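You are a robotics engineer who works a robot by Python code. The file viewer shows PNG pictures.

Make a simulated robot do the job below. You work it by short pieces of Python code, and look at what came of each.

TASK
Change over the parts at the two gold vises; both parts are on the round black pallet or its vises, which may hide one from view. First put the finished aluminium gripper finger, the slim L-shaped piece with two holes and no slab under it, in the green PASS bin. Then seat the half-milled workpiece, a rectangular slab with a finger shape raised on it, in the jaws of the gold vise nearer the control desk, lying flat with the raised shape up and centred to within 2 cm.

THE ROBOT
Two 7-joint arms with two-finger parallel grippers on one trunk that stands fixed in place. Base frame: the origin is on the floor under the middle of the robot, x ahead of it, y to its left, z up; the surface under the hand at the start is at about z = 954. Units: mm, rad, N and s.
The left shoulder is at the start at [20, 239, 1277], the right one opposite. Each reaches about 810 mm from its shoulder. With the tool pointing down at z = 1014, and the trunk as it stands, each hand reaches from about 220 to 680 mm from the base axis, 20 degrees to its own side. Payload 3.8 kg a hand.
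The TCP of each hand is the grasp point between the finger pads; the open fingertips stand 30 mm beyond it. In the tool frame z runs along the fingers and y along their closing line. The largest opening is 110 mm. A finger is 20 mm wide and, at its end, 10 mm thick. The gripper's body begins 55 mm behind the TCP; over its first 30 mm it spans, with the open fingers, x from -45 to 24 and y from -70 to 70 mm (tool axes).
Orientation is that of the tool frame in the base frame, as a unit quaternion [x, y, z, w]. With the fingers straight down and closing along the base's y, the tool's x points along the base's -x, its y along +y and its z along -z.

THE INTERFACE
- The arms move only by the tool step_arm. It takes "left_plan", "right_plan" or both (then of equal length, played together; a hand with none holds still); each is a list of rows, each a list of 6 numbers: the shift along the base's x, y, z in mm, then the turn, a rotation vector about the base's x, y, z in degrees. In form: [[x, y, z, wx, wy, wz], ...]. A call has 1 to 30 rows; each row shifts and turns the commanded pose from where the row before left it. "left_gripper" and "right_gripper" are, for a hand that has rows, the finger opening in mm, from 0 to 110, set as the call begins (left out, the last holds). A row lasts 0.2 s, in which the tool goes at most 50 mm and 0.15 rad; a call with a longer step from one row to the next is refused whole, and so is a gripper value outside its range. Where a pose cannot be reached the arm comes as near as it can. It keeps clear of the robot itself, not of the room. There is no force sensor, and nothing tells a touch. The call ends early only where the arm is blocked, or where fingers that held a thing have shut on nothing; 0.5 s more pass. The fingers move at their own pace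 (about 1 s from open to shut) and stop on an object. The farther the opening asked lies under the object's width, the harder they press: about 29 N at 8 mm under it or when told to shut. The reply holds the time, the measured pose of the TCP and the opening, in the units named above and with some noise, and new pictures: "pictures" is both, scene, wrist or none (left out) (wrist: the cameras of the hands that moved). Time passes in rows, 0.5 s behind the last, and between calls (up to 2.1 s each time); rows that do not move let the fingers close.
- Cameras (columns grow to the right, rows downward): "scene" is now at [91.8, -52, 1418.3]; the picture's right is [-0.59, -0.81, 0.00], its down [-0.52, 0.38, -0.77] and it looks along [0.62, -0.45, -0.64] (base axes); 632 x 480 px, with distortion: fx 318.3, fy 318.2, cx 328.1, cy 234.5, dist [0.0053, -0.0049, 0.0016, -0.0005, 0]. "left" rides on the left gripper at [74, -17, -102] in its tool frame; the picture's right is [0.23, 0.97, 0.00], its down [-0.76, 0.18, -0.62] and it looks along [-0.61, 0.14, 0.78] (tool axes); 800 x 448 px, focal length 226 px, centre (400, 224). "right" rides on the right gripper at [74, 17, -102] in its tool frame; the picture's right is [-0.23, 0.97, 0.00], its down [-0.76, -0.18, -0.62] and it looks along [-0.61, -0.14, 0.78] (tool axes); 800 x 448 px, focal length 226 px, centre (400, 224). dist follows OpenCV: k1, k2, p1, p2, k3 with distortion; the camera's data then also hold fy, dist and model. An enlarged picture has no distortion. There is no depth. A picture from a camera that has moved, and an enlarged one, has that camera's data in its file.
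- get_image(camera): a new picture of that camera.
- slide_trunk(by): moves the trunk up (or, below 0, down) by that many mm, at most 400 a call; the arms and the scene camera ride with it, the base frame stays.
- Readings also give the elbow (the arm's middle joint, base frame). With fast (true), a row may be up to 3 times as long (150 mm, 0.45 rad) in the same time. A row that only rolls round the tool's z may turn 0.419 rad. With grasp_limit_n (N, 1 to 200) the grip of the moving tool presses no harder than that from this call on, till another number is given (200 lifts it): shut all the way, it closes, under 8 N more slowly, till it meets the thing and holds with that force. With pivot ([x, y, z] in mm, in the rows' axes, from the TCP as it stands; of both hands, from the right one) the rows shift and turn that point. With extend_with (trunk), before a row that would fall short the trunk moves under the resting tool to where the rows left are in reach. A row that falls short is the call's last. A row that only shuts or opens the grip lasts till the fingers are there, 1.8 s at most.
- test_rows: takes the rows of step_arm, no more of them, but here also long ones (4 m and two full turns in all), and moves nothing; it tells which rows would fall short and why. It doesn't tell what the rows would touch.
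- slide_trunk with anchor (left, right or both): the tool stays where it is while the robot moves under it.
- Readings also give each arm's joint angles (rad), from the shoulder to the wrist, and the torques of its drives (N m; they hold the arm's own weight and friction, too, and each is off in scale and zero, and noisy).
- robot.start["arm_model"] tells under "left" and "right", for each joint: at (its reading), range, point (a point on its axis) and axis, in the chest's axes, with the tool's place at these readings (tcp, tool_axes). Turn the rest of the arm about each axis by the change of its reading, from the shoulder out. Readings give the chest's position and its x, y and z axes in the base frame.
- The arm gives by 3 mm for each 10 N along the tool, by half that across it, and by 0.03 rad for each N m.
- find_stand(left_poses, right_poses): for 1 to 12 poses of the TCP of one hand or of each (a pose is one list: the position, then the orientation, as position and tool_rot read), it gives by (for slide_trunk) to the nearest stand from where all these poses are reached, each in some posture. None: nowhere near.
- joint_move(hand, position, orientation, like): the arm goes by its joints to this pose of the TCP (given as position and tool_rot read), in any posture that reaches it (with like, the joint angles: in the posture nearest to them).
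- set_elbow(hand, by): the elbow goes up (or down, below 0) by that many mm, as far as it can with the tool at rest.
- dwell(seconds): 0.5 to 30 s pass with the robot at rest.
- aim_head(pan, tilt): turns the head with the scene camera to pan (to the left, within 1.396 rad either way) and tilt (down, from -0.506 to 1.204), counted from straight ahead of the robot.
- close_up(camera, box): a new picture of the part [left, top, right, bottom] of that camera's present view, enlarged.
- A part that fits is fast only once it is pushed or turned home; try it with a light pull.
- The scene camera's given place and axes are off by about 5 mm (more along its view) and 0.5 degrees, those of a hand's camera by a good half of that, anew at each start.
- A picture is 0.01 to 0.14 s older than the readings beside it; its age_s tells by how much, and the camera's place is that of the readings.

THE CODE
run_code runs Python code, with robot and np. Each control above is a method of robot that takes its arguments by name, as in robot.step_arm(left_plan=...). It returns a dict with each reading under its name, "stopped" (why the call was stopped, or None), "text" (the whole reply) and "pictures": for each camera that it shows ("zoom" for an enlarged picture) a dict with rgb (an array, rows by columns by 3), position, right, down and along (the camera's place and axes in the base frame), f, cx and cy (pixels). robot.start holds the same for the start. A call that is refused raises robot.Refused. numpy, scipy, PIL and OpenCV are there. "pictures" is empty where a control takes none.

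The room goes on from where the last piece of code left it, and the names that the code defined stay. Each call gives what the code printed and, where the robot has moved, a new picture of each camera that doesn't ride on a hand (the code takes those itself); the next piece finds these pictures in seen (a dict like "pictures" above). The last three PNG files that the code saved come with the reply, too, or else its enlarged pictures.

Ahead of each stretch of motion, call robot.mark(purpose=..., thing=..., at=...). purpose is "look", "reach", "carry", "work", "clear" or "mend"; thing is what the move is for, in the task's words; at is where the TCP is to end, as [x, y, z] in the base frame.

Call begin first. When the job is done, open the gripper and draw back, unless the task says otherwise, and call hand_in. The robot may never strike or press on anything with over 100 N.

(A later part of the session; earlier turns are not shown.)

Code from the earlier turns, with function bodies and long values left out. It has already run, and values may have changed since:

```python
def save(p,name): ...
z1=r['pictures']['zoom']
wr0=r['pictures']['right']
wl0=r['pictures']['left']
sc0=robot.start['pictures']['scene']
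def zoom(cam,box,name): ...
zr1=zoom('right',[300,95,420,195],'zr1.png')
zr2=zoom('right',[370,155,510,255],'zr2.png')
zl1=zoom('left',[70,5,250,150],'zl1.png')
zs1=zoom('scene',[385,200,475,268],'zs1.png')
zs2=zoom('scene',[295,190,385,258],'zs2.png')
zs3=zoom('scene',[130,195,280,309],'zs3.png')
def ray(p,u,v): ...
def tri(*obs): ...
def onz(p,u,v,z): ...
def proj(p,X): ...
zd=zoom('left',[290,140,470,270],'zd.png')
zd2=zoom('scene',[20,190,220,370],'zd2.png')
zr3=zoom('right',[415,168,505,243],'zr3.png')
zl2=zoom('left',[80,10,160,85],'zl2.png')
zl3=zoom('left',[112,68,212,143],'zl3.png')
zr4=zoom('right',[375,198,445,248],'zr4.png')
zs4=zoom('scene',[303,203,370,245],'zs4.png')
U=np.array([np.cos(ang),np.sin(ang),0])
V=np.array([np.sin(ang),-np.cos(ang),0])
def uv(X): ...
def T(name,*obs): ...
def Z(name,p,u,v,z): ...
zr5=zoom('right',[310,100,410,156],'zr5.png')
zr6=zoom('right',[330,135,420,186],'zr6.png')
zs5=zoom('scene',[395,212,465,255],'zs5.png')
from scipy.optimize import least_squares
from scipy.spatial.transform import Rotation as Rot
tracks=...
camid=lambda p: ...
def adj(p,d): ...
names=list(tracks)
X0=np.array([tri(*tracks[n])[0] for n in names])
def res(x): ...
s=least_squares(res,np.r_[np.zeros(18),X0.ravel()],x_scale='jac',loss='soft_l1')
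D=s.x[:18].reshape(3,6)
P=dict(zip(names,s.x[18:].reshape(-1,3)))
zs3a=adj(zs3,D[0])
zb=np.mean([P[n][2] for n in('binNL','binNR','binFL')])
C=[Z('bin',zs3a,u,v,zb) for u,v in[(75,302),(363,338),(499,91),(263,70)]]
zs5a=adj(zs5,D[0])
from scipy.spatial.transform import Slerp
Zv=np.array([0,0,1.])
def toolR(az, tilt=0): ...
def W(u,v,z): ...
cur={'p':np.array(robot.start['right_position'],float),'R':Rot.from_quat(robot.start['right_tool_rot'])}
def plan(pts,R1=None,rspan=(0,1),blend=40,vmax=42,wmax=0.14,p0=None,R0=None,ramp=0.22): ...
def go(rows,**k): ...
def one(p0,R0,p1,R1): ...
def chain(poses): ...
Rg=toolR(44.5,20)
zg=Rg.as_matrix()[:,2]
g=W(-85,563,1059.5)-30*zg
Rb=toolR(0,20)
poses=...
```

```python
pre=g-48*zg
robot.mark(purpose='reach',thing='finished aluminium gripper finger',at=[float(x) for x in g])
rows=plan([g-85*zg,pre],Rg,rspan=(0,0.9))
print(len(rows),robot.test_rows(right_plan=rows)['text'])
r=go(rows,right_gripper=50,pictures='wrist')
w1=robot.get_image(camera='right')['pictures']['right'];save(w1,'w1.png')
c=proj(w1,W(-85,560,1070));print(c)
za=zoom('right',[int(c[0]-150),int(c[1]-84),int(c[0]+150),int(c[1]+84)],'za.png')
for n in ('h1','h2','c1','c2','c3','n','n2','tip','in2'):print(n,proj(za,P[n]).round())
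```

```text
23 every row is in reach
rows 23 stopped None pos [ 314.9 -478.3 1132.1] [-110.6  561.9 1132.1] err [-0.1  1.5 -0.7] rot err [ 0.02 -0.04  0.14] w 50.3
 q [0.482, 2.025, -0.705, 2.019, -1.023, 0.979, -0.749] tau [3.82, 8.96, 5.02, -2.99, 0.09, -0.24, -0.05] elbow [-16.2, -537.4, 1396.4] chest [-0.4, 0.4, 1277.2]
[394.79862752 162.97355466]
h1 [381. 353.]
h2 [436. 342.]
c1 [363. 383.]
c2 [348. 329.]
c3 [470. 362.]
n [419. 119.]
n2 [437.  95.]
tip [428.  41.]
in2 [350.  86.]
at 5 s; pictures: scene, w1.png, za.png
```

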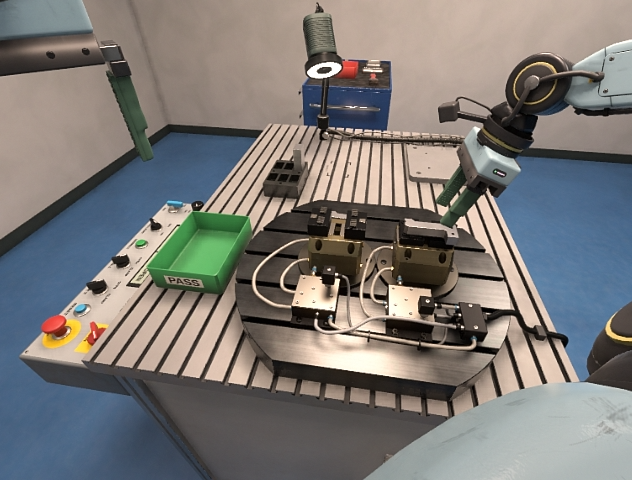

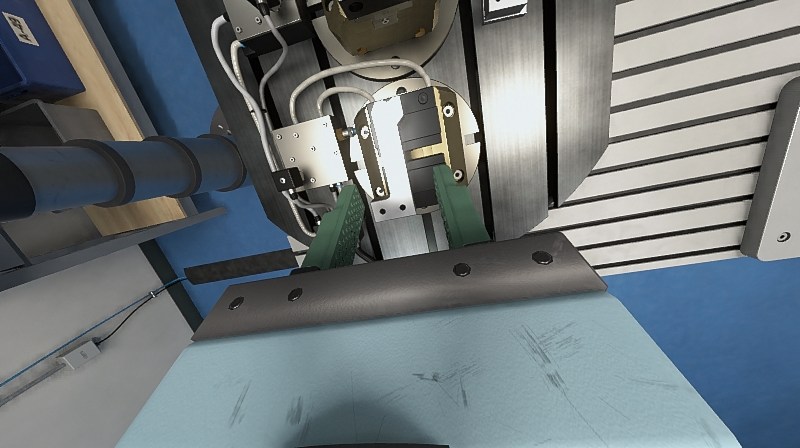

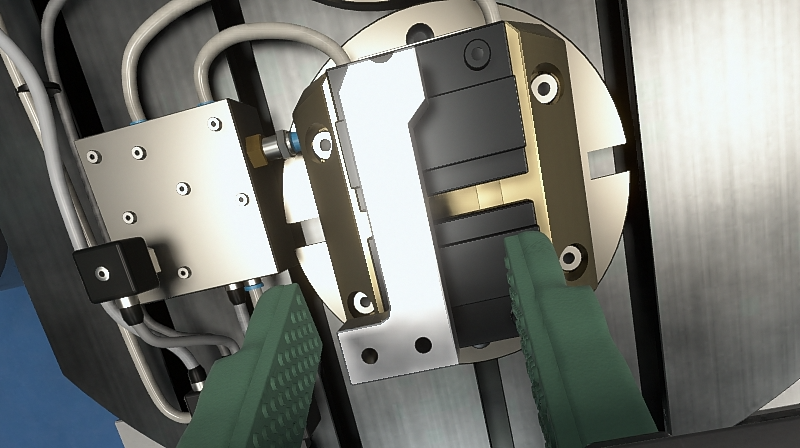

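```python
def tag(ps,cam,shot):
    for p in ps:p['cam']=cam;p['shot']=shot
tag([sc0,z1,zs1,zs2,zs3,zs4,zs5,zd2],0,0);tag([wr0,zr1,zr2,zr3,zr4,zr5,zr6],1,1);tag([wl0,zl1,zl2,zl3,zd],2,2);tag([w1,za],1,3)
for n,(u,v) in dict(h1=(369.5,356),h2=(423.5,345),c1=(352,384),c2=(337,333),c3=(458,363),n=(409,122),n2=(425,98),tip=(417,47),in2=(340,89)).items():tracks[n].append((za,u,v))
def adj2(p,D,S=None):
    B=np.c_[p['right'],p['down'],p['along']];d=D[p['cam']];e=np.r_[B@d[:3],B@d[3:]]
    if S is not None and p['shot']<len(S):e=e+S[p['shot']]
    return adj(p,e)
def BA():
    global D,S,P
    names=list(tracks);ns=1+max(p['shot'] for n in names for p,_,_ in tracks[n]);X0=np.array([tri(*tracks[n])[0] for n in names]);k=18+6*ns
    def res(x):
        D=x[:18].reshape(3,6);S=x[18:k].reshape(-1,6);X=x[k:].reshape(-1,3);r=[];ca={}
        for i,n in enumerate(names):
            for p,u,v in tracks[n]:
                if id(p) not in ca:ca[id(p)]=adj2(p,D,S)
                r+=list((proj(ca[id(p)],X[i])-[u,v])/(4 if 'bin' in n else 1.5))
        for i,(sp,sr) in enumerate([(4,.4),(2,.25),(2,.25)]):r+=list(D[i,:3]/sp)+list(D[i,3:]/np.radians(sr))
        r+=list((S[:,:3]/.6).ravel())+list((S[:,3:]/np.radians(.12)).ravel())
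        return np.array(r)
    s=least_squares(res,np.r_[np.zeros(k),X0.ravel()],x_scale='jac')
    D=s.x[:18].reshape(3,6);S=s.x[18:k].reshape(-1,6);P=dict(zip(names,s.x[k:].reshape(-1,3)))
    print(D[:,:3].round(1),np.degrees(D[:,3:]).round(2),s.cost)
A=lambda p:adj2(p,D,S)
BA()
for n in P:print(n,P[n].round(1),uv(P[n]))
for z in range(1050,1060,2):print(z,proj(A(zs5),[*P['c1'][:2],z]).round(),proj(A(zs5),[*P['c2'][:2],z]).round())
m=np.array(r['right_position']);Rm=Rot.from_quat(r['right_tool_rot'])
for x in(-10,-5,0,5,10):print(x,[proj(A(za),m+Rm.apply([x,y,30])).round() for y in(-25.1,25.1)])
zb_=zoom('scene',[395,170,495,246],'zb.png');tag([zb_],0,0)
```

```text
[[ 3.   0.8 -1.7]
 [ 1.1 -0.1 -2.1]
 [-1.1  0.1  2.3]] [[ 0.13  0.34 -0.09]
 [-0.03  0.03  0.11]
 [ 0.02  0.27 -0.1 ]] 19.77967783508425
Ron [ 402.8 -370.8 1062.7] [  27.4  546.8 1062.7]
Rof [ 441.4 -409.3 1061.5] [  27.9  601.3 1061.5]
Rin [ 429.2 -344.5 1063.1] [  64.6  546.5 1063.1]
Rif [ 467.  -381.5 1063.7] [  65.7  599.4 1063.7]
Lin [ 450.8 -322.8 1063.7] [  95.3  546.2 1063.7]
Lif [ 489.3 -360.7 1062.7] [  96.2  600.2 1062.7]
Lof [ 515.6 -334.3 1061.6] [ 133.4  599.8 1061.6]
Lon [ 475.7 -295.3 1063.2] [ 132.3  544.1 1063.2]
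Rpad [ 426.6 -384.5 1062.9] [  34.8  573.3 1062.9]
Lpad [ 491.3 -320.2 1062.5] [ 126.   572.7 1062.5]
wn [ 568.8 -438.1  973.1] [ 98.6 711.2 973.1]
wn2 [ 576.1 -439.4  973.4] [102.9 717.3 973.4]
h1 [ 295.7 -472.  1075.7] [-119.9  543.9 1075.7]
h2 [ 307.8 -484.1 1075.4] [-119.8  561.  1075.4]
c1 [ 284.2 -472.2 1075. ] [-128.2  536.  1075. ]
c2 [ 296.4 -459.6 1075. ] [-110.7  535.5 1075. ]
c3 [ 308.3 -496.2 1075.5] [-127.9  570.  1075.5]
n [ 357.9 -447.  1075.1] [ -58.   569.7 1075.1]
n2 [ 365.4 -447.8 1075.4] [ -53.2  575.5 1075.4]
tip [ 374.9 -438.8 1074.6] [ -40.2  575.8 1074.6]
in2 [ 354.9 -426.8 1075.1] [ -46.   553.2 1075.1]
binNL [662.5 -30.1 959.1] [451.4 485.8 959.1]
binNR [ 564.1 -134.   954.4] [308.4 491.  954.4]
binFL [ 801.8 -166.6  957.1] [455.1 680.8 957.1]
1050 [539. 378.] [445. 370.]
1052 [542. 370.] [447. 362.]
1054 [544. 362.] [450. 354.]
1056 [547. 355.] [452. 346.]
1058 [550. 347.] [455. 338.]
-10 [array([322., 350.]), array([509., 313.])]
-5 [array([315., 334.]), array([506., 296.])]
0 [array([309., 318.]), array([503., 279.])]
5 [array([302., 302.]), array([500., 260.])]
10 [array([295., 285.]), array([497., 241.])]
at 5 s; pictures: zb.png
```

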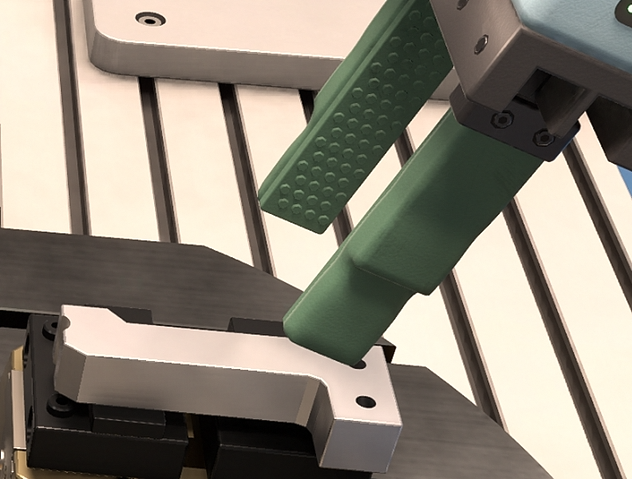

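```python
g=W(-83.5,561.6,1063)-30*zg
robot.mark(purpose='reach',thing='finished aluminium gripper finger',at=[float(x) for x in g])
r=go(plan([g],vmax=16))
r=go([[0]*6],right_gripper=0)
w2=robot.get_image(camera='right')['pictures']['right']
zc=zoom('right',[250,90,550,258],'zc.png')
zb2=zoom('scene',[385,180,485,256],'zb2.png')
gm=np.array(r['right_position']);gR=Rot.from_quat(r['right_tool_rot'])
```

```text
rows 4 stopped None pos [ 328.  -466.8 1093.1] [ -93.2  562.8 1093.1] err [ 1.2 -0.5  1.9] rot err [ 0.11 -0.    0.26] w 50.3
 q [0.396, 1.939, -0.691, 2.033, -1.138, 0.901, -0.668] tau [4.7, 9.83, 4.9, -1.85, 0.16, -0.28, 0.07] elbow [1.5, -546.8, 1374.7] chest [-0.3, 0.3, 1277.2]
rows 1 stopped None pos [ 328.  -466.8 1093.3] [ -93.2  562.8 1093.3] err [ 1.2 -0.5  2.1] rot err [ 0.02 -0.04  0.14] w 16.1
 q [0.396, 1.939, -0.691, 2.033, -1.138, 0.901, -0.668] tau [4.73, 9.68, 5.27, -2.13, 0.13, -0.22, 0.03] elbow [1.5, -546.8, 1374.7] chest [-0.3, 0.3, 1277.2]
at 7 s; pictures: scene, zc.png, zb2.png
```

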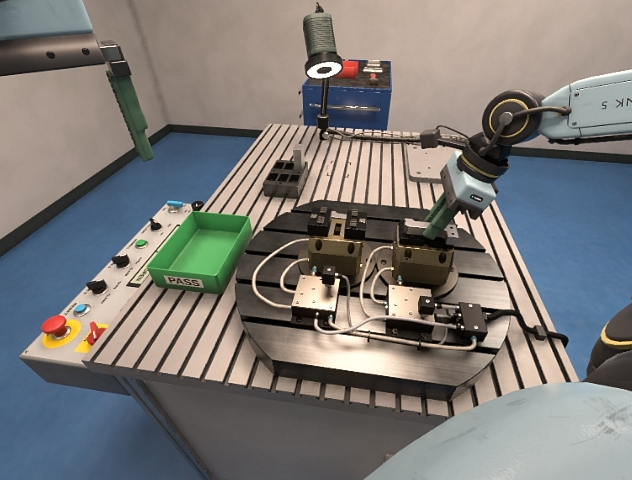

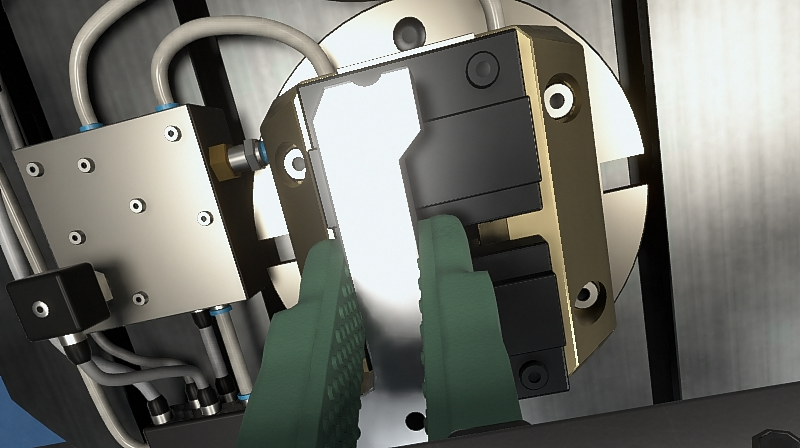

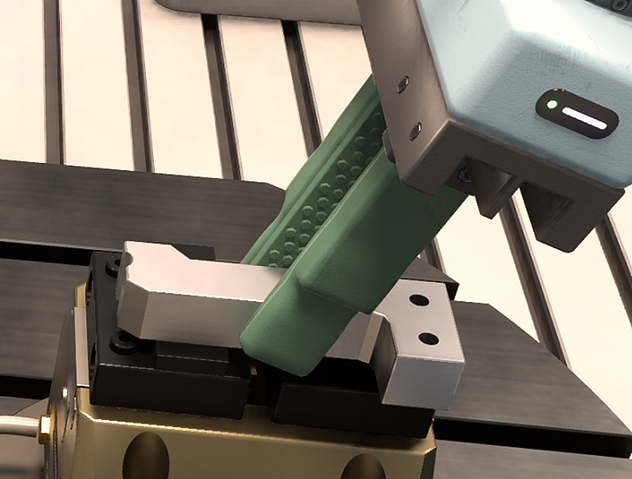

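```python
Rb=toolR(2,20)
robot.mark(purpose='carry',thing='finished aluminium gripper finger',at=[652,-143,942])
rows=plan([cur['p']+[0,0,62],[575,-220,1145],[652,-143,1085],[652,-143,1025]],Rb,rspan=(0.1,0.88),blend=50)
t=robot.test_rows(right_plan=rows)['text'];print(len(rows),t)
assert 'every row' in t
r=go(rows)
w3=robot.get_image(camera='right')['pictures']['right'];save(w3,'w3.png')
ze=zoom('right',[190,20,610,255],'ze.png')
zb3=zoom('scene',[130,170,300,300],'zb3.png');tag([w3,ze],1,4)
```

```text
18 every row is in reach
rows 18 stopped None pos [ 653.  -142.7 1024.9] [ 365.7  559.5 1024.9] err [ 1.   0.3 -0.1] rot err [ 0.1  -0.17  0.11] w 16.1
 q [1.257, 0.248, -1.134, 0.937, -2.217, 1.367, 0.576] tau [19.2, -0.27, 4.06, 2.7, -0.22, -0.28, -0.05] elbow [327.3, -291.0, 1190.6] chest [0.3, -0.3, 1277.4]
at 12 s; pictures: scene, w3.png, ze.png, zb3.png
```

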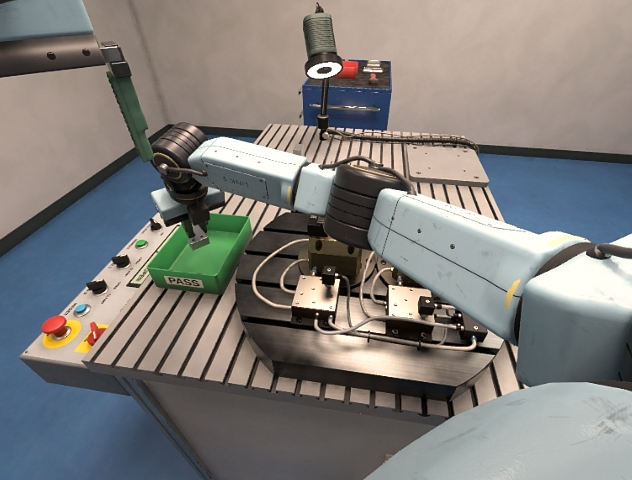

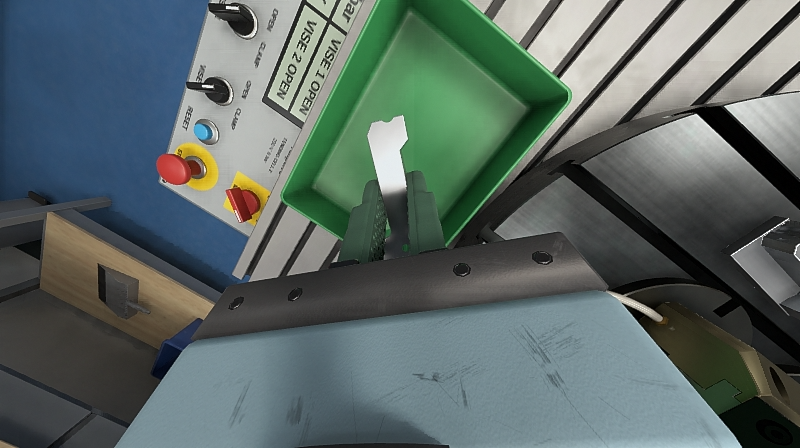

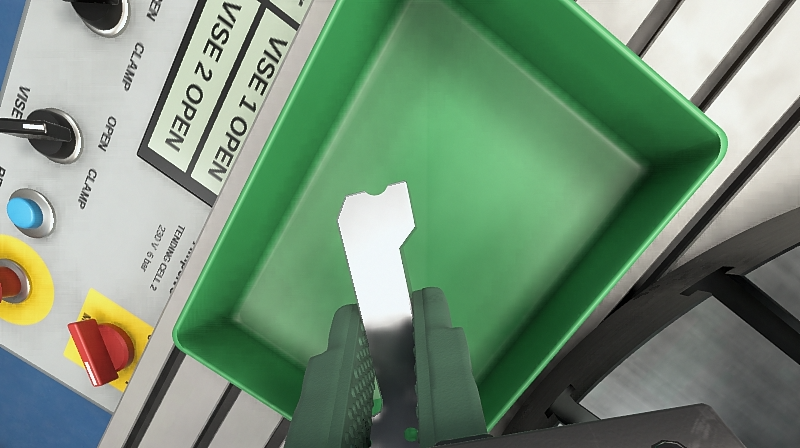

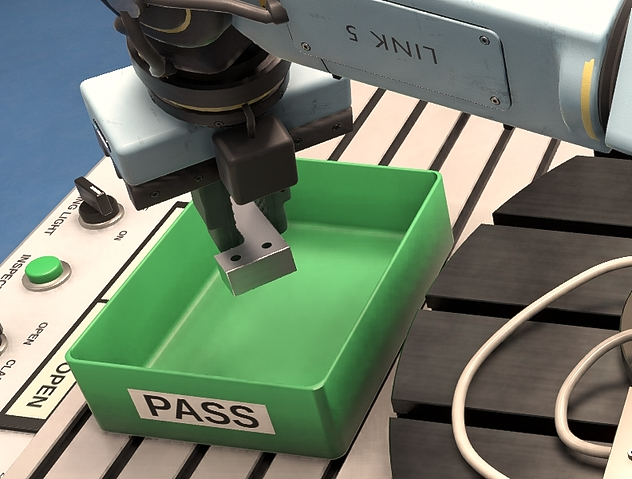

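```python
T('rim NL',(A(ze),175,338),(A(zs3),75,302),(A(zd),380,232))
T('rim FR',(A(ze),726,143),(A(zs3),499,91))
T('floor FR',(A(ze),645,166),(A(zs3),475,163))
T('floor FL',(A(w3),411,7),(A(zs3),290,146),(A(zd),196,292))
T('floor NL',(A(ze),232,319),(A(zd),352,205))
for z in(902,906,910):
    Z('fl NL',A(ze),232,319,z);Z('fl FR',A(ze),645,166,z);Z('fl FL',A(w3),411,7,z)
T('table corner',(A(w3),245,279),(A(zd),599,92),(A(zd2),215,455))
Z('hose',A(zs3),520,370,990)
w2['cam']=1;w2['shot']=99;zc['cam']=1;zc['shot']=99
print('tip in hand before',(409-zc['cx'])/zc['f'],(69-zc['cy'])/zc['f'],'now',(406-ze['cx'])/ze['f'],(181-ze['cy'])/ze['f'])
print(robot.test_rows(right_plan=plan([[654,-143,941]],vmax=25))['text'])
```

```text
rim NL [667.  -29.3 953.6] [455.2 488.4 953.6] [1.7, 2.8, 3.7]
rim FR [ 702.6 -271.3  956.8] [311.  686.  956.8] [0.8, 0.8]
floor FR [ 702.6 -254.   916.2] [323.1 673.6 916.2] [6.6, 6.6]
floor FL [ 805.2 -168.7  894.8] [456.1 684.7 894.8] [3.0, 1.7, 3.6]
floor NL [667.8 -48.1 924.7] [442.6 502.4 924.7] [0.8, 0.8]
fl NL [666.2 -35.8 902. ] [450.1 492.5 902. ]
fl FR [ 703.9 -267.4  902. ] [314.6 684.1 902. ]
fl FL [ 801.5 -171.4  902. ] [451.5 684.  902. ]
fl NL [666.5 -37.9 906. ] [448.8 494.2 906. ]
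fl FR [ 703.7 -265.6  906. ] [315.8 682.7 906. ]
fl FL [ 799.7 -171.2  906. ] [450.4 682.6 906. ]
fl NL [666.9 -39.9 910. ] [447.7 495.9 910. ]
fl FR [ 703.4 -263.9  910. ] [316.7 681.2 910. ]
fl FL [ 797.9 -171.1  910. ] [449.2 681.3 910. ]
table corner [558.4 109.  895.3] [474.7 313.6 895.3] [6.1, 5.1, 10.4]
hose [ 471.  -174.9  990. ] [213.4 454.9 990. ]
tip in hand before 0.014908066920655954 -0.47755507702501243 now 0.013914656771799629 -0.48191094619666053
every row is in reach
at 12 s; pictures: scene
```

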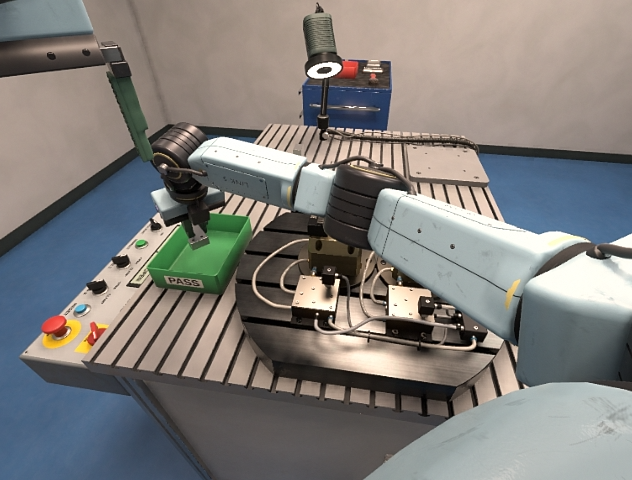

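```python
for u_,v_ in[(125,388),(360,416)]:
    o,d=ray(A(zs3),u_,v_);X=o+d*(488.5-o@V)/(d@V);print(uv(X))
robot.mark(purpose='carry',thing='finished aluminium gripper finger',at=[654,-143,939])
r=go(plan([[654,-143,939]],vmax=22,ramp=0.3))
zf=zoom('right',[190,20,610,255],'zf.png')
zb4=zoom('scene',[130,170,300,300],'zb4.png')
```

```text
[448.2 488.5 896.1]
[321.3 488.5 898.9]
rows 6 stopped None pos [ 653.2 -143.2  937.9] [365.5 560.  937.9] err [-0.8 -0.2 -1.1] rot err [-0.02 -0.04  0.09] w 16.1
 q [1.157, 0.178, -1.173, 0.754, -2.248, 1.173, 0.522] tau [19.24, -0.02, 3.05, 3.59, -0.32, -0.27, 0.01] elbow [319.1, -271.6, 1159.1] chest [0.3, -0.4, 1277.4]
at 13 s; pictures: scene, zf.png, zb4.png
```

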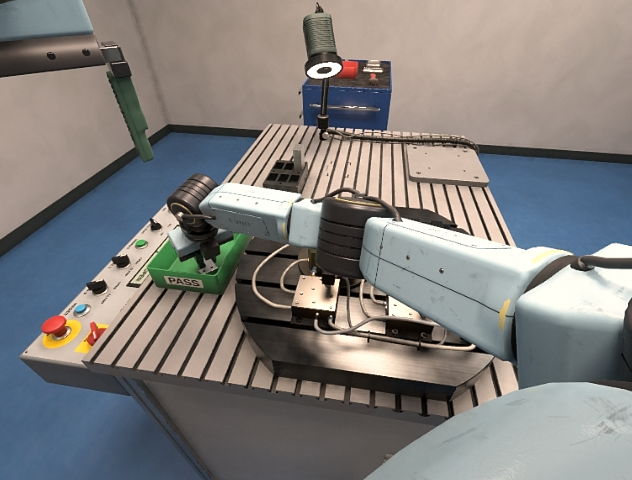

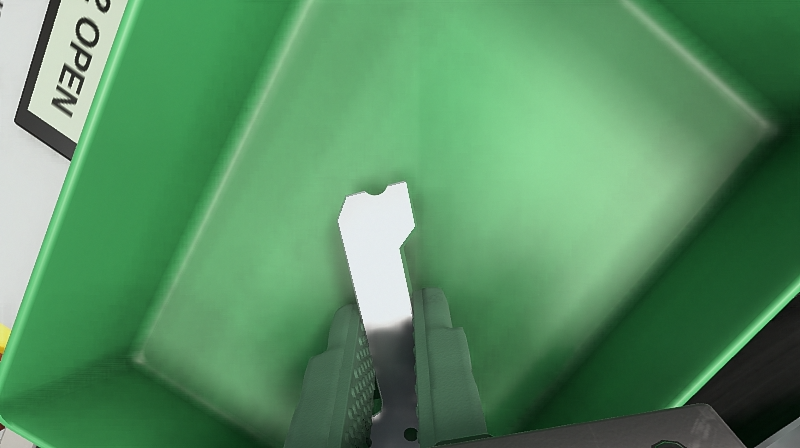

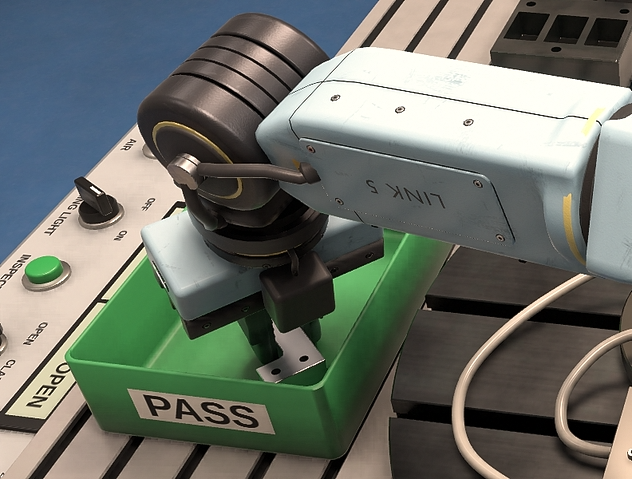

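```python
tag([zf],1,99)
T('floor NL',(A(ze),232,319),(A(zf),131,360));T('floor FR',(A(ze),645,166),(A(zf),779,129))
T('disp',(A(ze),138,155),(A(zf),15,122))
print(r['right_position'][2]-36.3)
```

```text
floor NL [666.3 -38.2 906.6] [448.5 494.3 906.6] [0.3, 0.3]
floor FR [ 702.3 -265.   907.6] [315.2 681.3 907.6] [1.2, 1.2]
disp [775.3  23.5 843.7] [569.5 526.7 843.7] [0.3, 0.3]
901.6
at 13 s; pictures: none, as the robot has not moved
```

```python
robot.mark(purpose='clear',thing='finished aluminium gripper finger',at=[654,-143,939])
r=go([[0]*6],right_gripper=46)
zg1=zoom('right',[190,20,610,255],'zg1.png')
Rw=toolR(41.2,0)
robot.mark(purpose='reach',thing='half-milled workpiece',at=[float(x) for x in W(71,700,992)])
rows=plan([cur['p']+[-8,0,105],W(220,690,1095),W(71,700,1095),W(71,700,1042)],Rw,rspan=(0.15,0.85),blend=55)
t=robot.test_rows(right_plan=rows)['text'];print(len(rows),t)
assert 'every row' in t
r=go(rows)
w4=robot.get_image(camera='right')['pictures']['right'];save(w4,'w4.png')
zh=zoom('right',[250,70,550,238],'zh.png');tag([w4,zh],1,4)
```

```text
rows 1 stopped None pos [ 653.2 -142.8  938.2] [365.8 559.7 938.2] err [-0.8  0.2 -0.8] rot err [-0.02 -0.04  0.09] w 46.3
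 q [1.157, 0.178, -1.173, 0.756, -2.248, 1.173, 0.522] tau [18.86, -0.39, 3.04, 3.02, -0.26, -0.21, -0.05] elbow [321.2, -269.2, 1159.0] chest [0.2, -0.2, 1277.4]
15 every row is in reach
rows 15 stopped None pos [ 541.  -448.7 1042.5] [  71.4  699.2 1042.5] err [-0.3  0.8  0.5] rot err [-0.   -0.    0.27] w 46.3
 q [1.23, 0.853, -1.073, 1.073, -1.878, 1.665, -0.574] tau [15.72, 3.06, 4.44, 1.81, 0.04, -0.07, 0.03] elbow [245.6, -466.4, 1215.7] chest [0.1, -0.3, 1277.5]
at 18 s; pictures: scene, zg1.png, w4.png, zh.png
```

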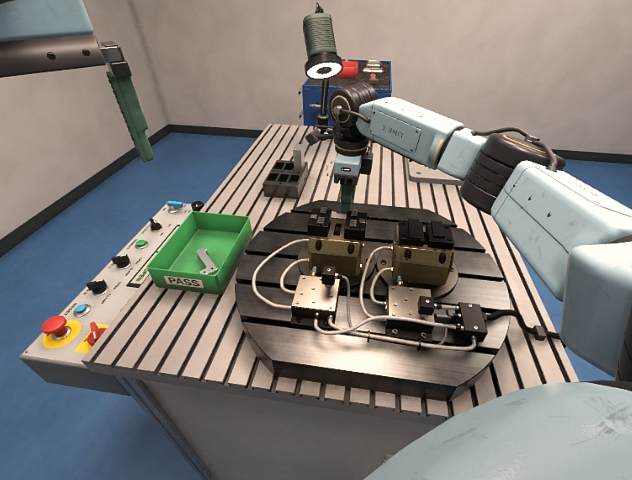

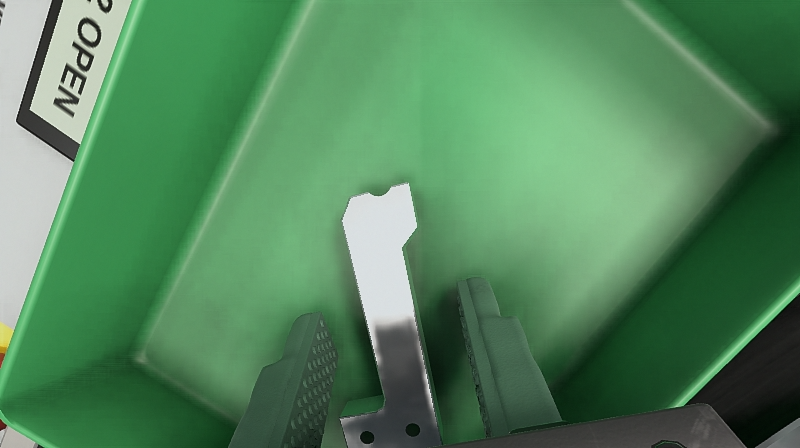

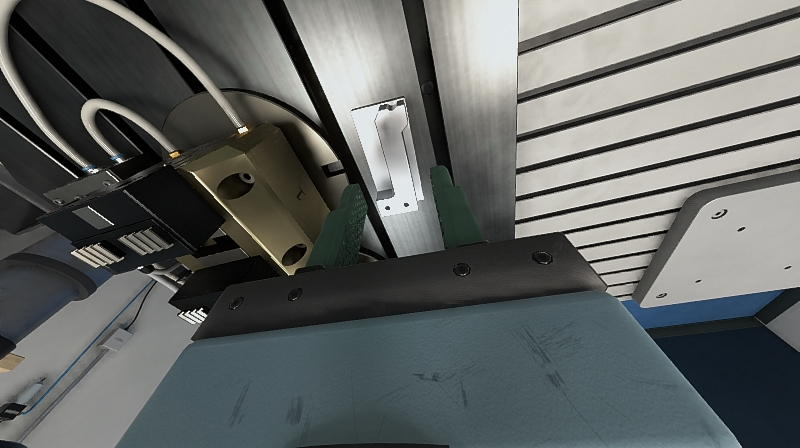

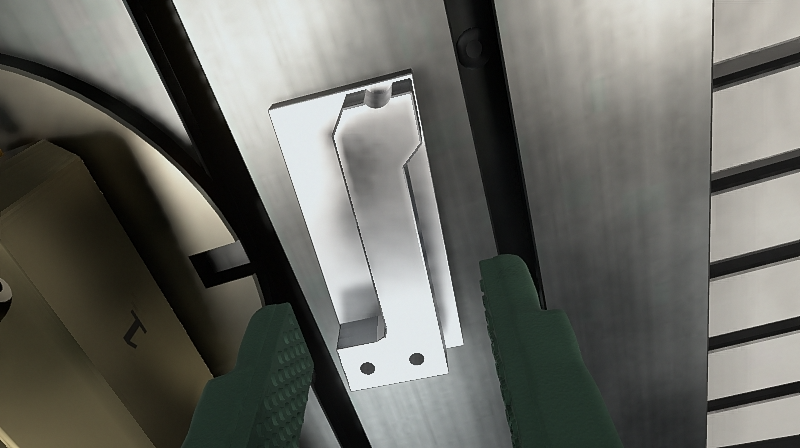

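```python
zi=zoom('right',[20,160,320,328],'zi.png');tag([zi],1,4)
zs6=zoom('scene',[385,200,475,268],'zs6.png')
tracks['wn'].append((zh,404,166));tracks['wn2'].append((zh,419,141))
tracks['wh1']=[(zr4,292,152),(zl3,204,103),(zh,367.5,368)]
tracks['wh2']=[(zr4,247.5,202),(zl3,171,136),(zh,416.5,359)]
tracks['wc1']=[(zr4,283,107),(zl3,189,59),(zh,351,391)]
tracks['wc2']=[(zr4,349,146),(zl3,259,120),(zh,337,349)]
tracks['wc3']=[(zr4,195,210),(zl3,122,124),(zh,448,374)]
tracks['wtip']=[(zr4,486,395),(zl3,437,417),(zh,412,92)]
tracks['win2']=[(zr4,527,324),(zh,334,135)]
tracks['sNL']=[(zr4,592,241),(zl3,559,341),(zh,270,110)]
tracks['sFR']=[(zr4,178,180),(zh,463,345)]
tracks['sFL']=[(zl3,479,404),(zh,412,74)]
BA()
for n in P:
    if n[0] in 'wsRL':print(n,P[n].round(1),uv(P[n]),proj(A(zi),P[n]).round())
```

```text
[[ 3.9  0.7 -0.5]
 [ 1.1  0.2 -2.4]
 [-1.7  0.5  2.2]] [[ 0.16  0.35 -0.17]
 [ 0.    0.04 -0.04]
 [ 0.11  0.2  -0.02]] 28.79388690171835
Ron [ 401.8 -370.9 1063.9] [  26.7  546.2 1063.9] [514. 454.]
Rof [ 440.2 -409.1 1062.9] [  27.2  600.3 1062.9] [687. 421.]
Rin [ 428.1 -344.7 1064.3] [  63.8  545.9 1064.3] [391. 381.]
Rif [ 465.7 -381.4 1065. ] [  64.8  598.4 1065. ] [572. 344.]
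Lin [ 449.7 -323.1 1064.8] [  94.3  545.6 1064.8] [256. 302.]
Lif [ 487.9 -360.7 1063.9] [  95.2  599.3 1063.9] [466. 245.]
Lof [ 514.1 -334.4 1062.8] [ 132.3  598.9 1062.8] [273.  78.]
Lon [ 474.8 -295.9 1064.1] [ 131.3  543.8 1064.1] [ 30. 165.]
Rpad [ 425.5 -384.5 1064.2] [  34.   572.5 1064.2] [575. 428.]
Lpad [ 490.  -320.4 1063.6] [ 124.9  572.  1063.6] [193. 156.]
wn [ 566.8 -437.7  975.1] [ 97.5 709.5 975.1] [1017.  -74.]
wn2 [ 574.2 -438.8  975.4] [102.  715.4 975.4] [1034.  -97.]
wh1 [ 503.  -458.7  975.7] [ 37.3 679.8 975.7] [981. 128.]
wh2 [ 514.2 -471.5  975.7] [ 36.2 696.7 975.7] [1030.  119.]
wc1 [ 491.9 -457.9  975.1] [ 29.9 671.3 975.1] [965. 150.]
wc2 [ 504.5 -446.4  975.2] [ 47.  672.1 975.2] [950. 110.]
wc3 [ 514.  -483.6  975.3] [ 27.7 705.2 975.3] [1061.  133.]
wtip [ 583.9 -430.6  974.9] [114.7 716.4 974.9] [1024. -149.]
win2 [ 564.8 -417.5  974.4] [110.2 693.7 974.4] [ 946. -105.]
sNL [ 557.7 -399.2  957.3] [118.  675.7 957.3] [ 883. -130.]
sFR [ 517.5 -489.4  957.8] [ 26.1 711.7 957.8] [1076.  105.]
sFL [ 585.  -430.5  957.8] [115.5 717.1 957.8] [1025. -166.]
at 18 s; pictures: zi.png, zs6.png
```

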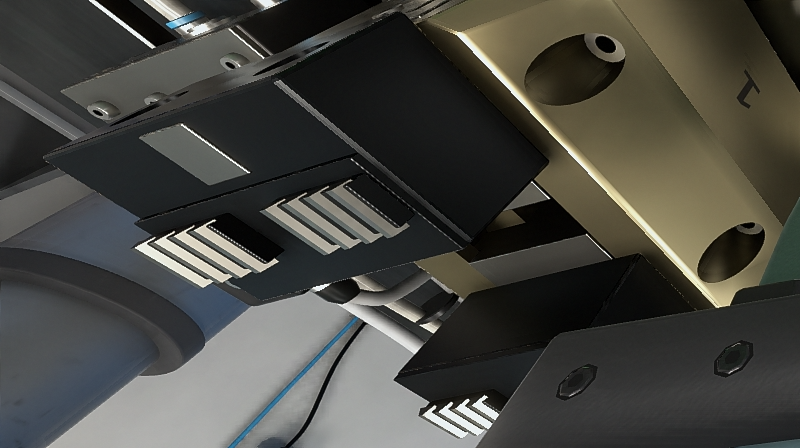

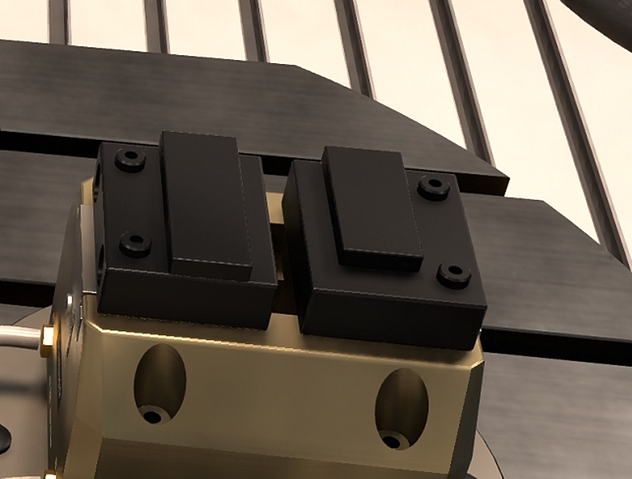

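```python
g2=W(71,699.9,991.5)
robot.mark(purpose='reach',thing='half-milled workpiece',at=[float(x) for x in g2])
r=go(plan([g2],toolR(40.9,0),vmax=16))
r=go([[0]*6],right_gripper=0)
w5=robot.get_image(camera='right')['pictures']['right'];save(w5,'w5.png')
zj=zoom('right',[250,90,550,258],'zj.png');tag([w5,zj],1,99)
gm=np.array(r['right_position']);gR=Rot.from_quat(r['right_tool_rot'])
```

```text
rows 5 stopped None pos [ 543.1 -448.6  991.5] [ 72.9 700.6 991.5] err [1.9 0.8 0. ] rot err [ 0.15 -0.07 -0.04] w 46.3
 q [1.157, 0.824, -1.091, 1.009, -1.892, 1.562, -0.593] tau [15.77, 3.36, 4.01, 2.28, -0.03, -0.02, -0.02] elbow [242.9, -457.6, 1193.3] chest [0.1, -0.3, 1277.5]
rows 1 stopped None pos [ 543.3 -448.6  991.8] [ 73.1 700.8 991.8] err [2.1 0.8 0.3] rot err [ 0.15 -0.07 -0.04] w 16.4
 q [1.157, 0.824, -1.091, 1.009, -1.892, 1.562, -0.593] tau [15.67, 3.11, 4.04, 0.91, -0.01, 0.06, -0.11] elbow [242.9, -457.6, 1193.3] chest [0.2, -0.2, 1277.5]
at 20 s; pictures: scene, w5.png, zj.png
```

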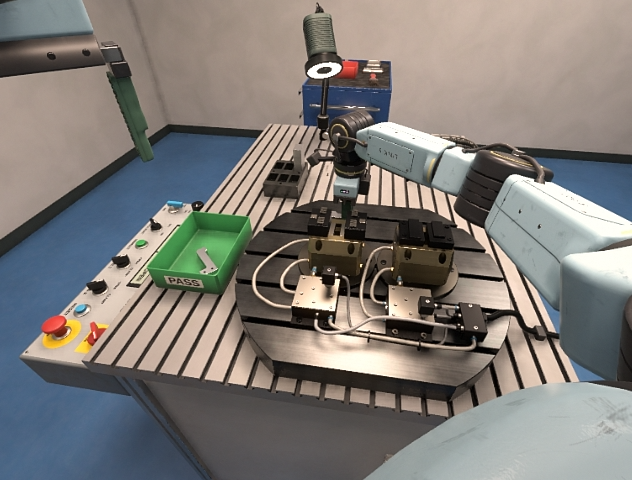

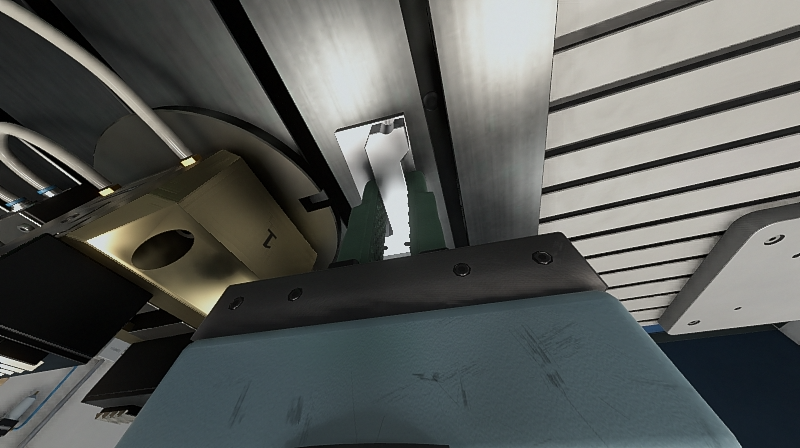

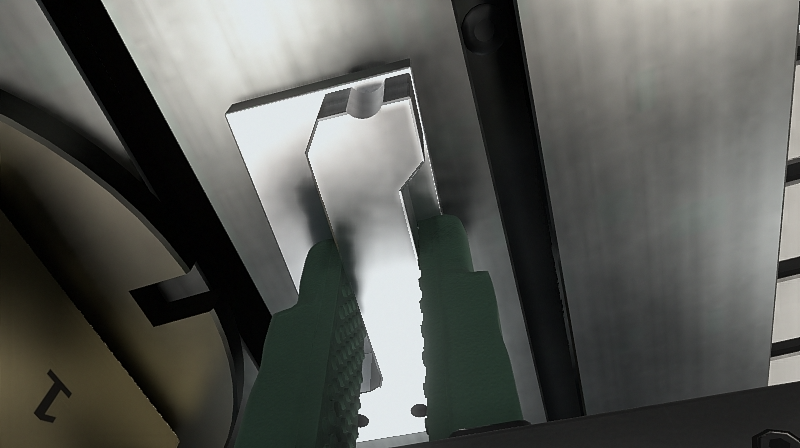

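```python
a=Z('NL',A(zj),226,115,957.6);b=Z('FL',A(zj),410,68,957.6)
print([ (z,proj(A(zj),[*a[:2],z]).round(1)) for z in (949,950,951,952,953)])
ta=gR.inv().apply(a-gm);tb=gR.inv().apply(b-gm);print(ta,tb)
ct=(ta+tb)/2-[44.7,0,0];print('slab centre in tool',ct)
Rp=toolR(-45,0);vc=W(79.5,572.3,0)
tp=vc-Rp.apply([ct[0],ct[1],0]);print(tp,uv(tp))
robot.mark(purpose='carry',thing='half-milled workpiece',at=[float(tp[0]),float(tp[1]),1106.])
rows=plan([[*cur['p'][:2],1145],tp+[0,0,1145],tp+[0,0,1122]],Rp,rspan=(0.17,0.9),blend=45)
t=robot.test_rows(right_plan=rows)['text'];print(len(rows),t)
assert 'every row' in t
r=go(rows)
w6=robot.get_image(camera='right')['pictures']['right']
zk=zoom('right',[250,90,550,258],'zk.png');tag([w6,zk],1,5)
zs7=zoom('scene',[295,185,385,253],'zs7.png');tag([zs7],0,0)
zl4=zoom('left',[55,0,235,130],'zl4.png');tag([zl4],2,2)
```

```text
NL [ 556.7 -400.4  957.6] [116.4 675.8 957.6]
FL [ 583.9 -431.6  957.6] [114.  717.1 957.6]
[(949, array([234.6, 103.5])), (950, array([233.6, 104.8])), (951, array([232.7, 106.1])), (952, array([231.7, 107.4])), (953, array([230.7, 108.7]))]
[ 41.57812541 -27.64940726  34.33962383] [41.74038321 13.74203318 34.29135363]
slab centre in tool [-3.04074569 -6.95368704 34.31548873]
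[ 455.0669153 -359.5380767    0.       ] [ 72.6 575.4   0. ]
17 every row is in reach
rows 17 stopped stopped in row 8 (right hand): the held thing left the tool; the commanded pose is now the measured one pos [ 539.7 -447.7 1109.9] [  71.1  697.6 1109.9] err [ 84.6 -88.2 -12.1] rot err [-0.29 -0.39 54.98] w 0.0
 q [1.332, 0.86, -1.026, 1.101, -1.883, 1.808, -0.016] tau [15.29, 2.33, 4.43, 2.04, -0.1, 0.0, -0.02] elbow [245.9, -468.3, 1238.4] chest [0.1, 0.0, 1277.5]
at 22 s; pictures: scene, zk.png, zs7.png, zl4.png
```

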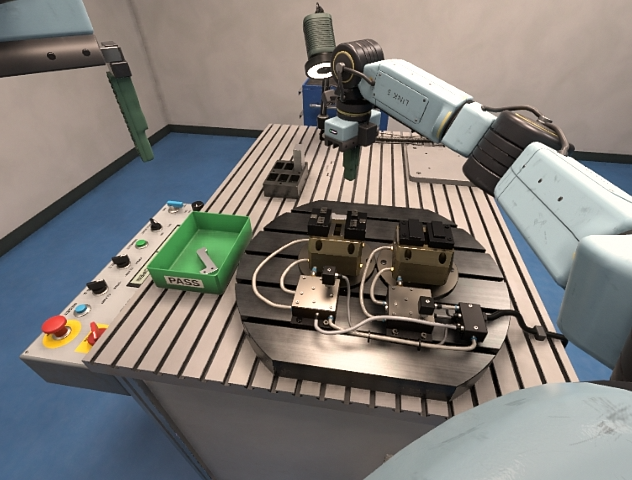

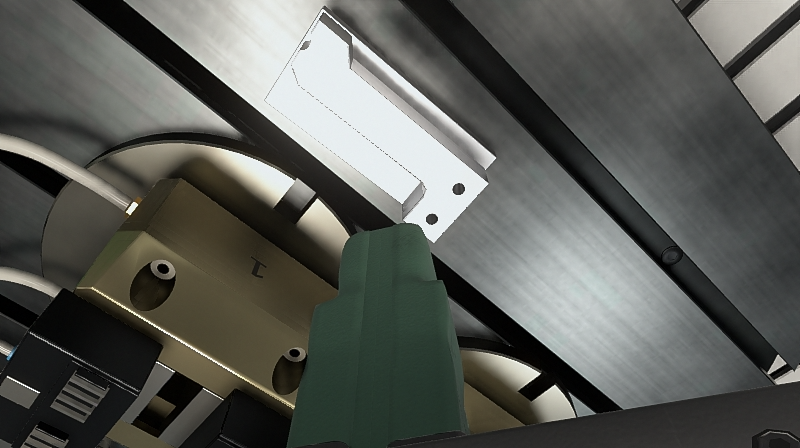

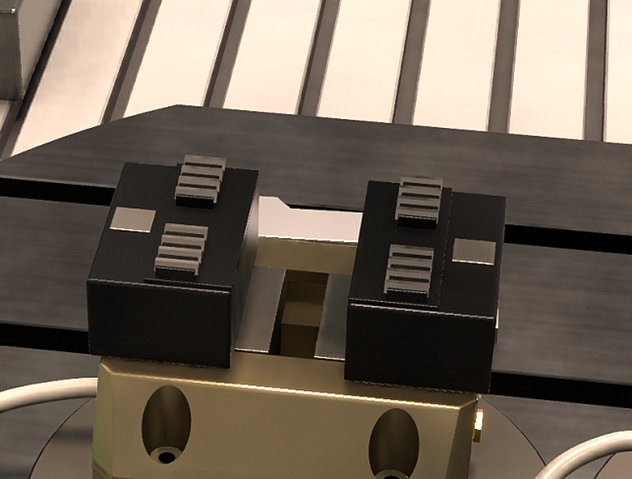

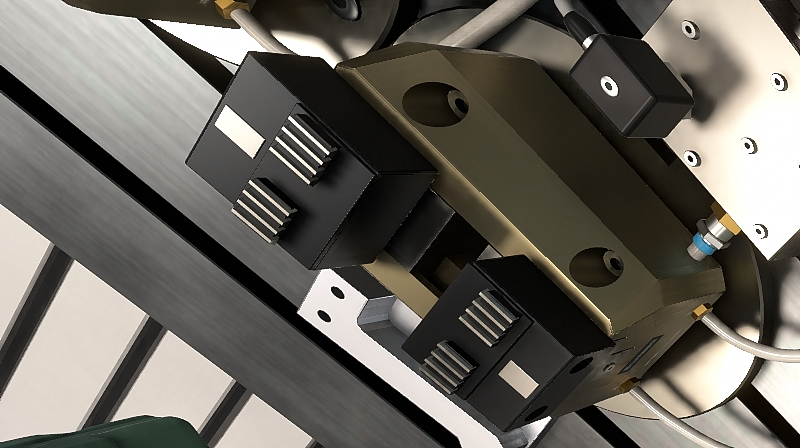

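```python
print(r['text'])
print(np.cumsum(np.array(rows),0)[:9].round(1))
cur['p']=np.array(r['right_position'],float);cur['R']=Rot.from_quat(r['right_tool_rot'])
zm=zoom('right',[320,88,495,186],'zm.png');tag([zm],1,5)
save(w6,'w6.png')
for n,(u_,v_,z) in dict(wh1=(432,219,975.6),wh2=(458.5,189,975.6),wc3=(488,182,975.3),wn=(351,68,975.2),sNL=(265,100,957.6),sFR=(496,158,957.6),sFL=(324,8,957.6)).items():
    Z(n,A(zk),u_,v_,z);print('   was',uv(P[n]))
```

```text
t: 21.7
left_position: [421.2, -20.6, 1310.2]
left_tool_rot: [0.0, 1.0, 0.0, -0.001]
left_gripper_width: 109.8
left_joint angles: [1.922, 0.094, -1.339, 1.312, -1.285, 1.902, -1.833]
left_joint torques: [14.82, 2.72, 6.15, -2.24, -0.04, 0.0, 0.01]
left_elbow: [322.5, 236.2, 1396.1]
right_position: [539.7, -447.7, 1109.9]
right_tool_rot: [0.996, 0.087, 0.004, 0.001]
right_gripper_width: 0.0
right_joint angles: [1.332, 0.86, -1.026, 1.101, -1.883, 1.808, -0.016]
right_joint torques: [15.29, 2.33, 4.43, 2.04, -0.1, 0.0, -0.02]
right_elbow: [245.9, -468.3, 1238.4]
right joints allow a turn about the tool's z of: [3.142, -2.967]
trunk travel left (down, up): [-374.0, 196.0]
chest position: [0.1, 0.0, 1277.5]
chest axes: [[1.0, 0.0, 0.0001], [0.0, 1.0, -0.0002], [-0.0001, 0.0002, 1.0]]
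head pan, tilt: [-0.632, 0.696]
stopped in row 8 (right hand): the held thing left the tool; the commanded pose is now the measured one
[[  0.    0.    5.4   0.    0.    0. ]
 [  0.    0.   21.3   0.    0.    0. ]
 [  0.    0.   47.4   0.    0.   -0.2]
 [  0.    0.   63.9   0.    0.   -7.2]
 [  0.    0.   81.7   0.    0.  -14.7]
 [  0.    0.   99.4   0.    0.  -22.3]
 [ -0.3   0.3 117.2   0.    0.  -29.8]
 [ -3.7   3.9 134.1   0.    0.  -37.4]
 [-12.   12.5 147.    0.    0.  -44.9]]
wh1 [ 501.  -462.4  975.6] [ 33.2 681.  975.6]
   was [ 37.3 679.8 975.7]
wh2 [ 513.8 -473.7  975.6] [ 34.4 698.  975.6]
   was [ 36.2 696.7 975.7]
wc3 [ 516.  -485.8  975.3] [ 27.5 708.2 975.3]
   was [ 27.7 705.2 975.3]
wn [ 562.3 -434.   975.2] [ 96.9 703.7 975.2]
   was [ 97.5 709.5 975.1]
sNL [ 548.3 -396.2  957.6] [113.4 666.9 957.6]
   was [118.  675.7 957.3]
sFR [ 519.3 -491.1  957.6] [ 26.2 714.3 957.6]
   was [ 26.1 711.7 957.8]
sFL [ 579.6 -424.5  957.6] [115.9 709.  957.6]
   was [115.5 717.1 957.8]
at 22 s; pictures: zm.png, w6.png
```

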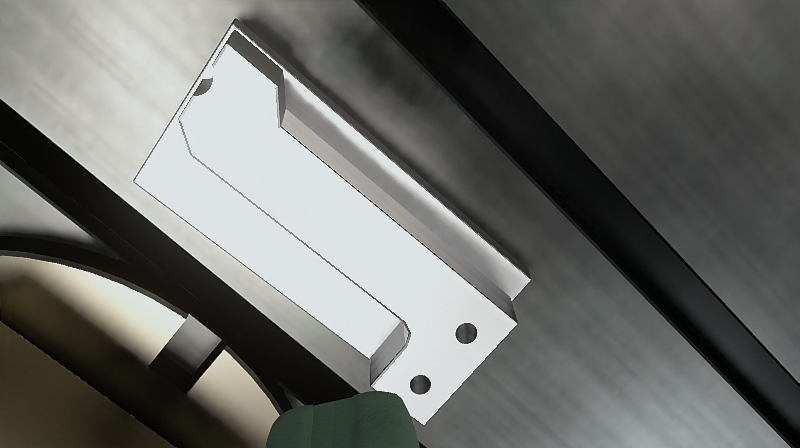

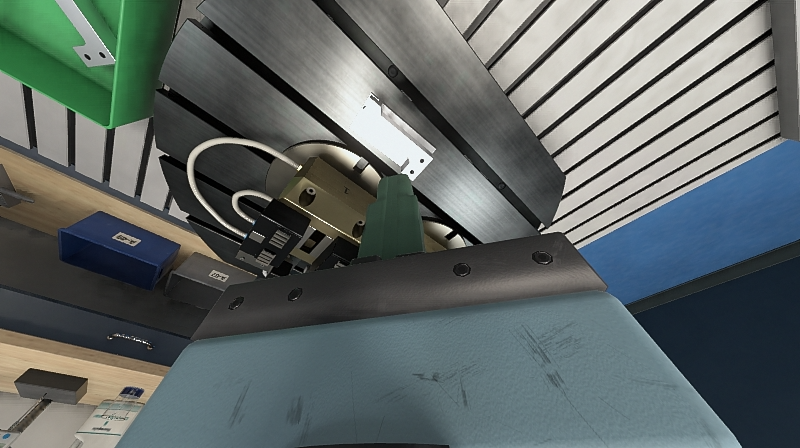

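```python
Am=A(zm)
e=[Z('edge',Am,u_,v_,975.2) for u_,v_ in[(191,155),(404,321),(279,125),(517,323)]]
sl=[Z('slab',Am,u_,v_,957.6) for u_,v_ in[(134,182),(235,22),(531,279)]]
d=(e[0]-e[1])+(e[2]-e[3])+(sl[1]-sl[2]);d/=np.linalg.norm(d);az=np.degrees(np.arctan2(d[1],d[0]));n_=np.array([d[1],-d[0],0])
print(az,[round(x@n_,1) for x in e],[round(x@n_,1) for x in sl],[round(x@d,1) for x in sl])
sc_=(sl[0]+sl[2])/2
g3=d*(sc_@d-2)+n_*np.mean([x@n_ for x in e]);g3[2]=989.3;print(g3,uv(g3))
robot.mark(purpose='mend',thing='half-milled workpiece',at=[float(x) for x in g3])
rows=plan([g3+[0,0,32]],toolR(az,0),rspan=(0,0.9),vmax=25)
r=go(rows,right_gripper=42)
zn=zoom('right',[250,80,550,248],'zn.png');tag([zn],1,99)
```

```text
edge [ 557.5 -413.6  975.2] [107.7 685.8 975.2]
edge [ 517.5 -458.8  975.2] [ 47.5 690.  975.2]
edge [ 562.5 -433.4  975.2] [ 97.4 703.4 975.2]
edge [ 515.6 -485.9  975.2] [ 27.2 708.  975.2]
slab [ 548.  -396.1  957.6] [113.2 666.6 957.6]
slab [ 579.8 -424.4  957.6] [116.1 709.1 957.6]
slab [ 519.6 -491.3  957.6] [ 26.2 714.6 957.6]
48.213425125412336 [np.float64(691.3), np.float64(691.6), np.float64(708.2), np.float64(708.2)] [np.float64(672.6), np.float64(715.1), np.float64(714.8)] [np.float64(69.8), np.float64(69.9), np.float64(-20.1)]
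[ 537.05446232 -449.29074101  989.3       ] [ 68.1 696.9 989.3]
rows 7 stopped None pos [ 537.  -448.7 1020.5] [  68.5  696.4 1020.5] err [-0.1  0.6 -0.8] rot err [-0.1  -0.05  0.2 ] w 41.5
 q [1.197, 0.864, -1.098, 1.082, -1.869, 1.616, -0.691] tau [15.28, 2.41, 4.55, 1.56, -0.01, -0.04, 0.05] elbow [237.8, -468.9, 1205.2] chest [0.1, -0.2, 1277.5]
at 24 s; pictures: scene, zn.png
```

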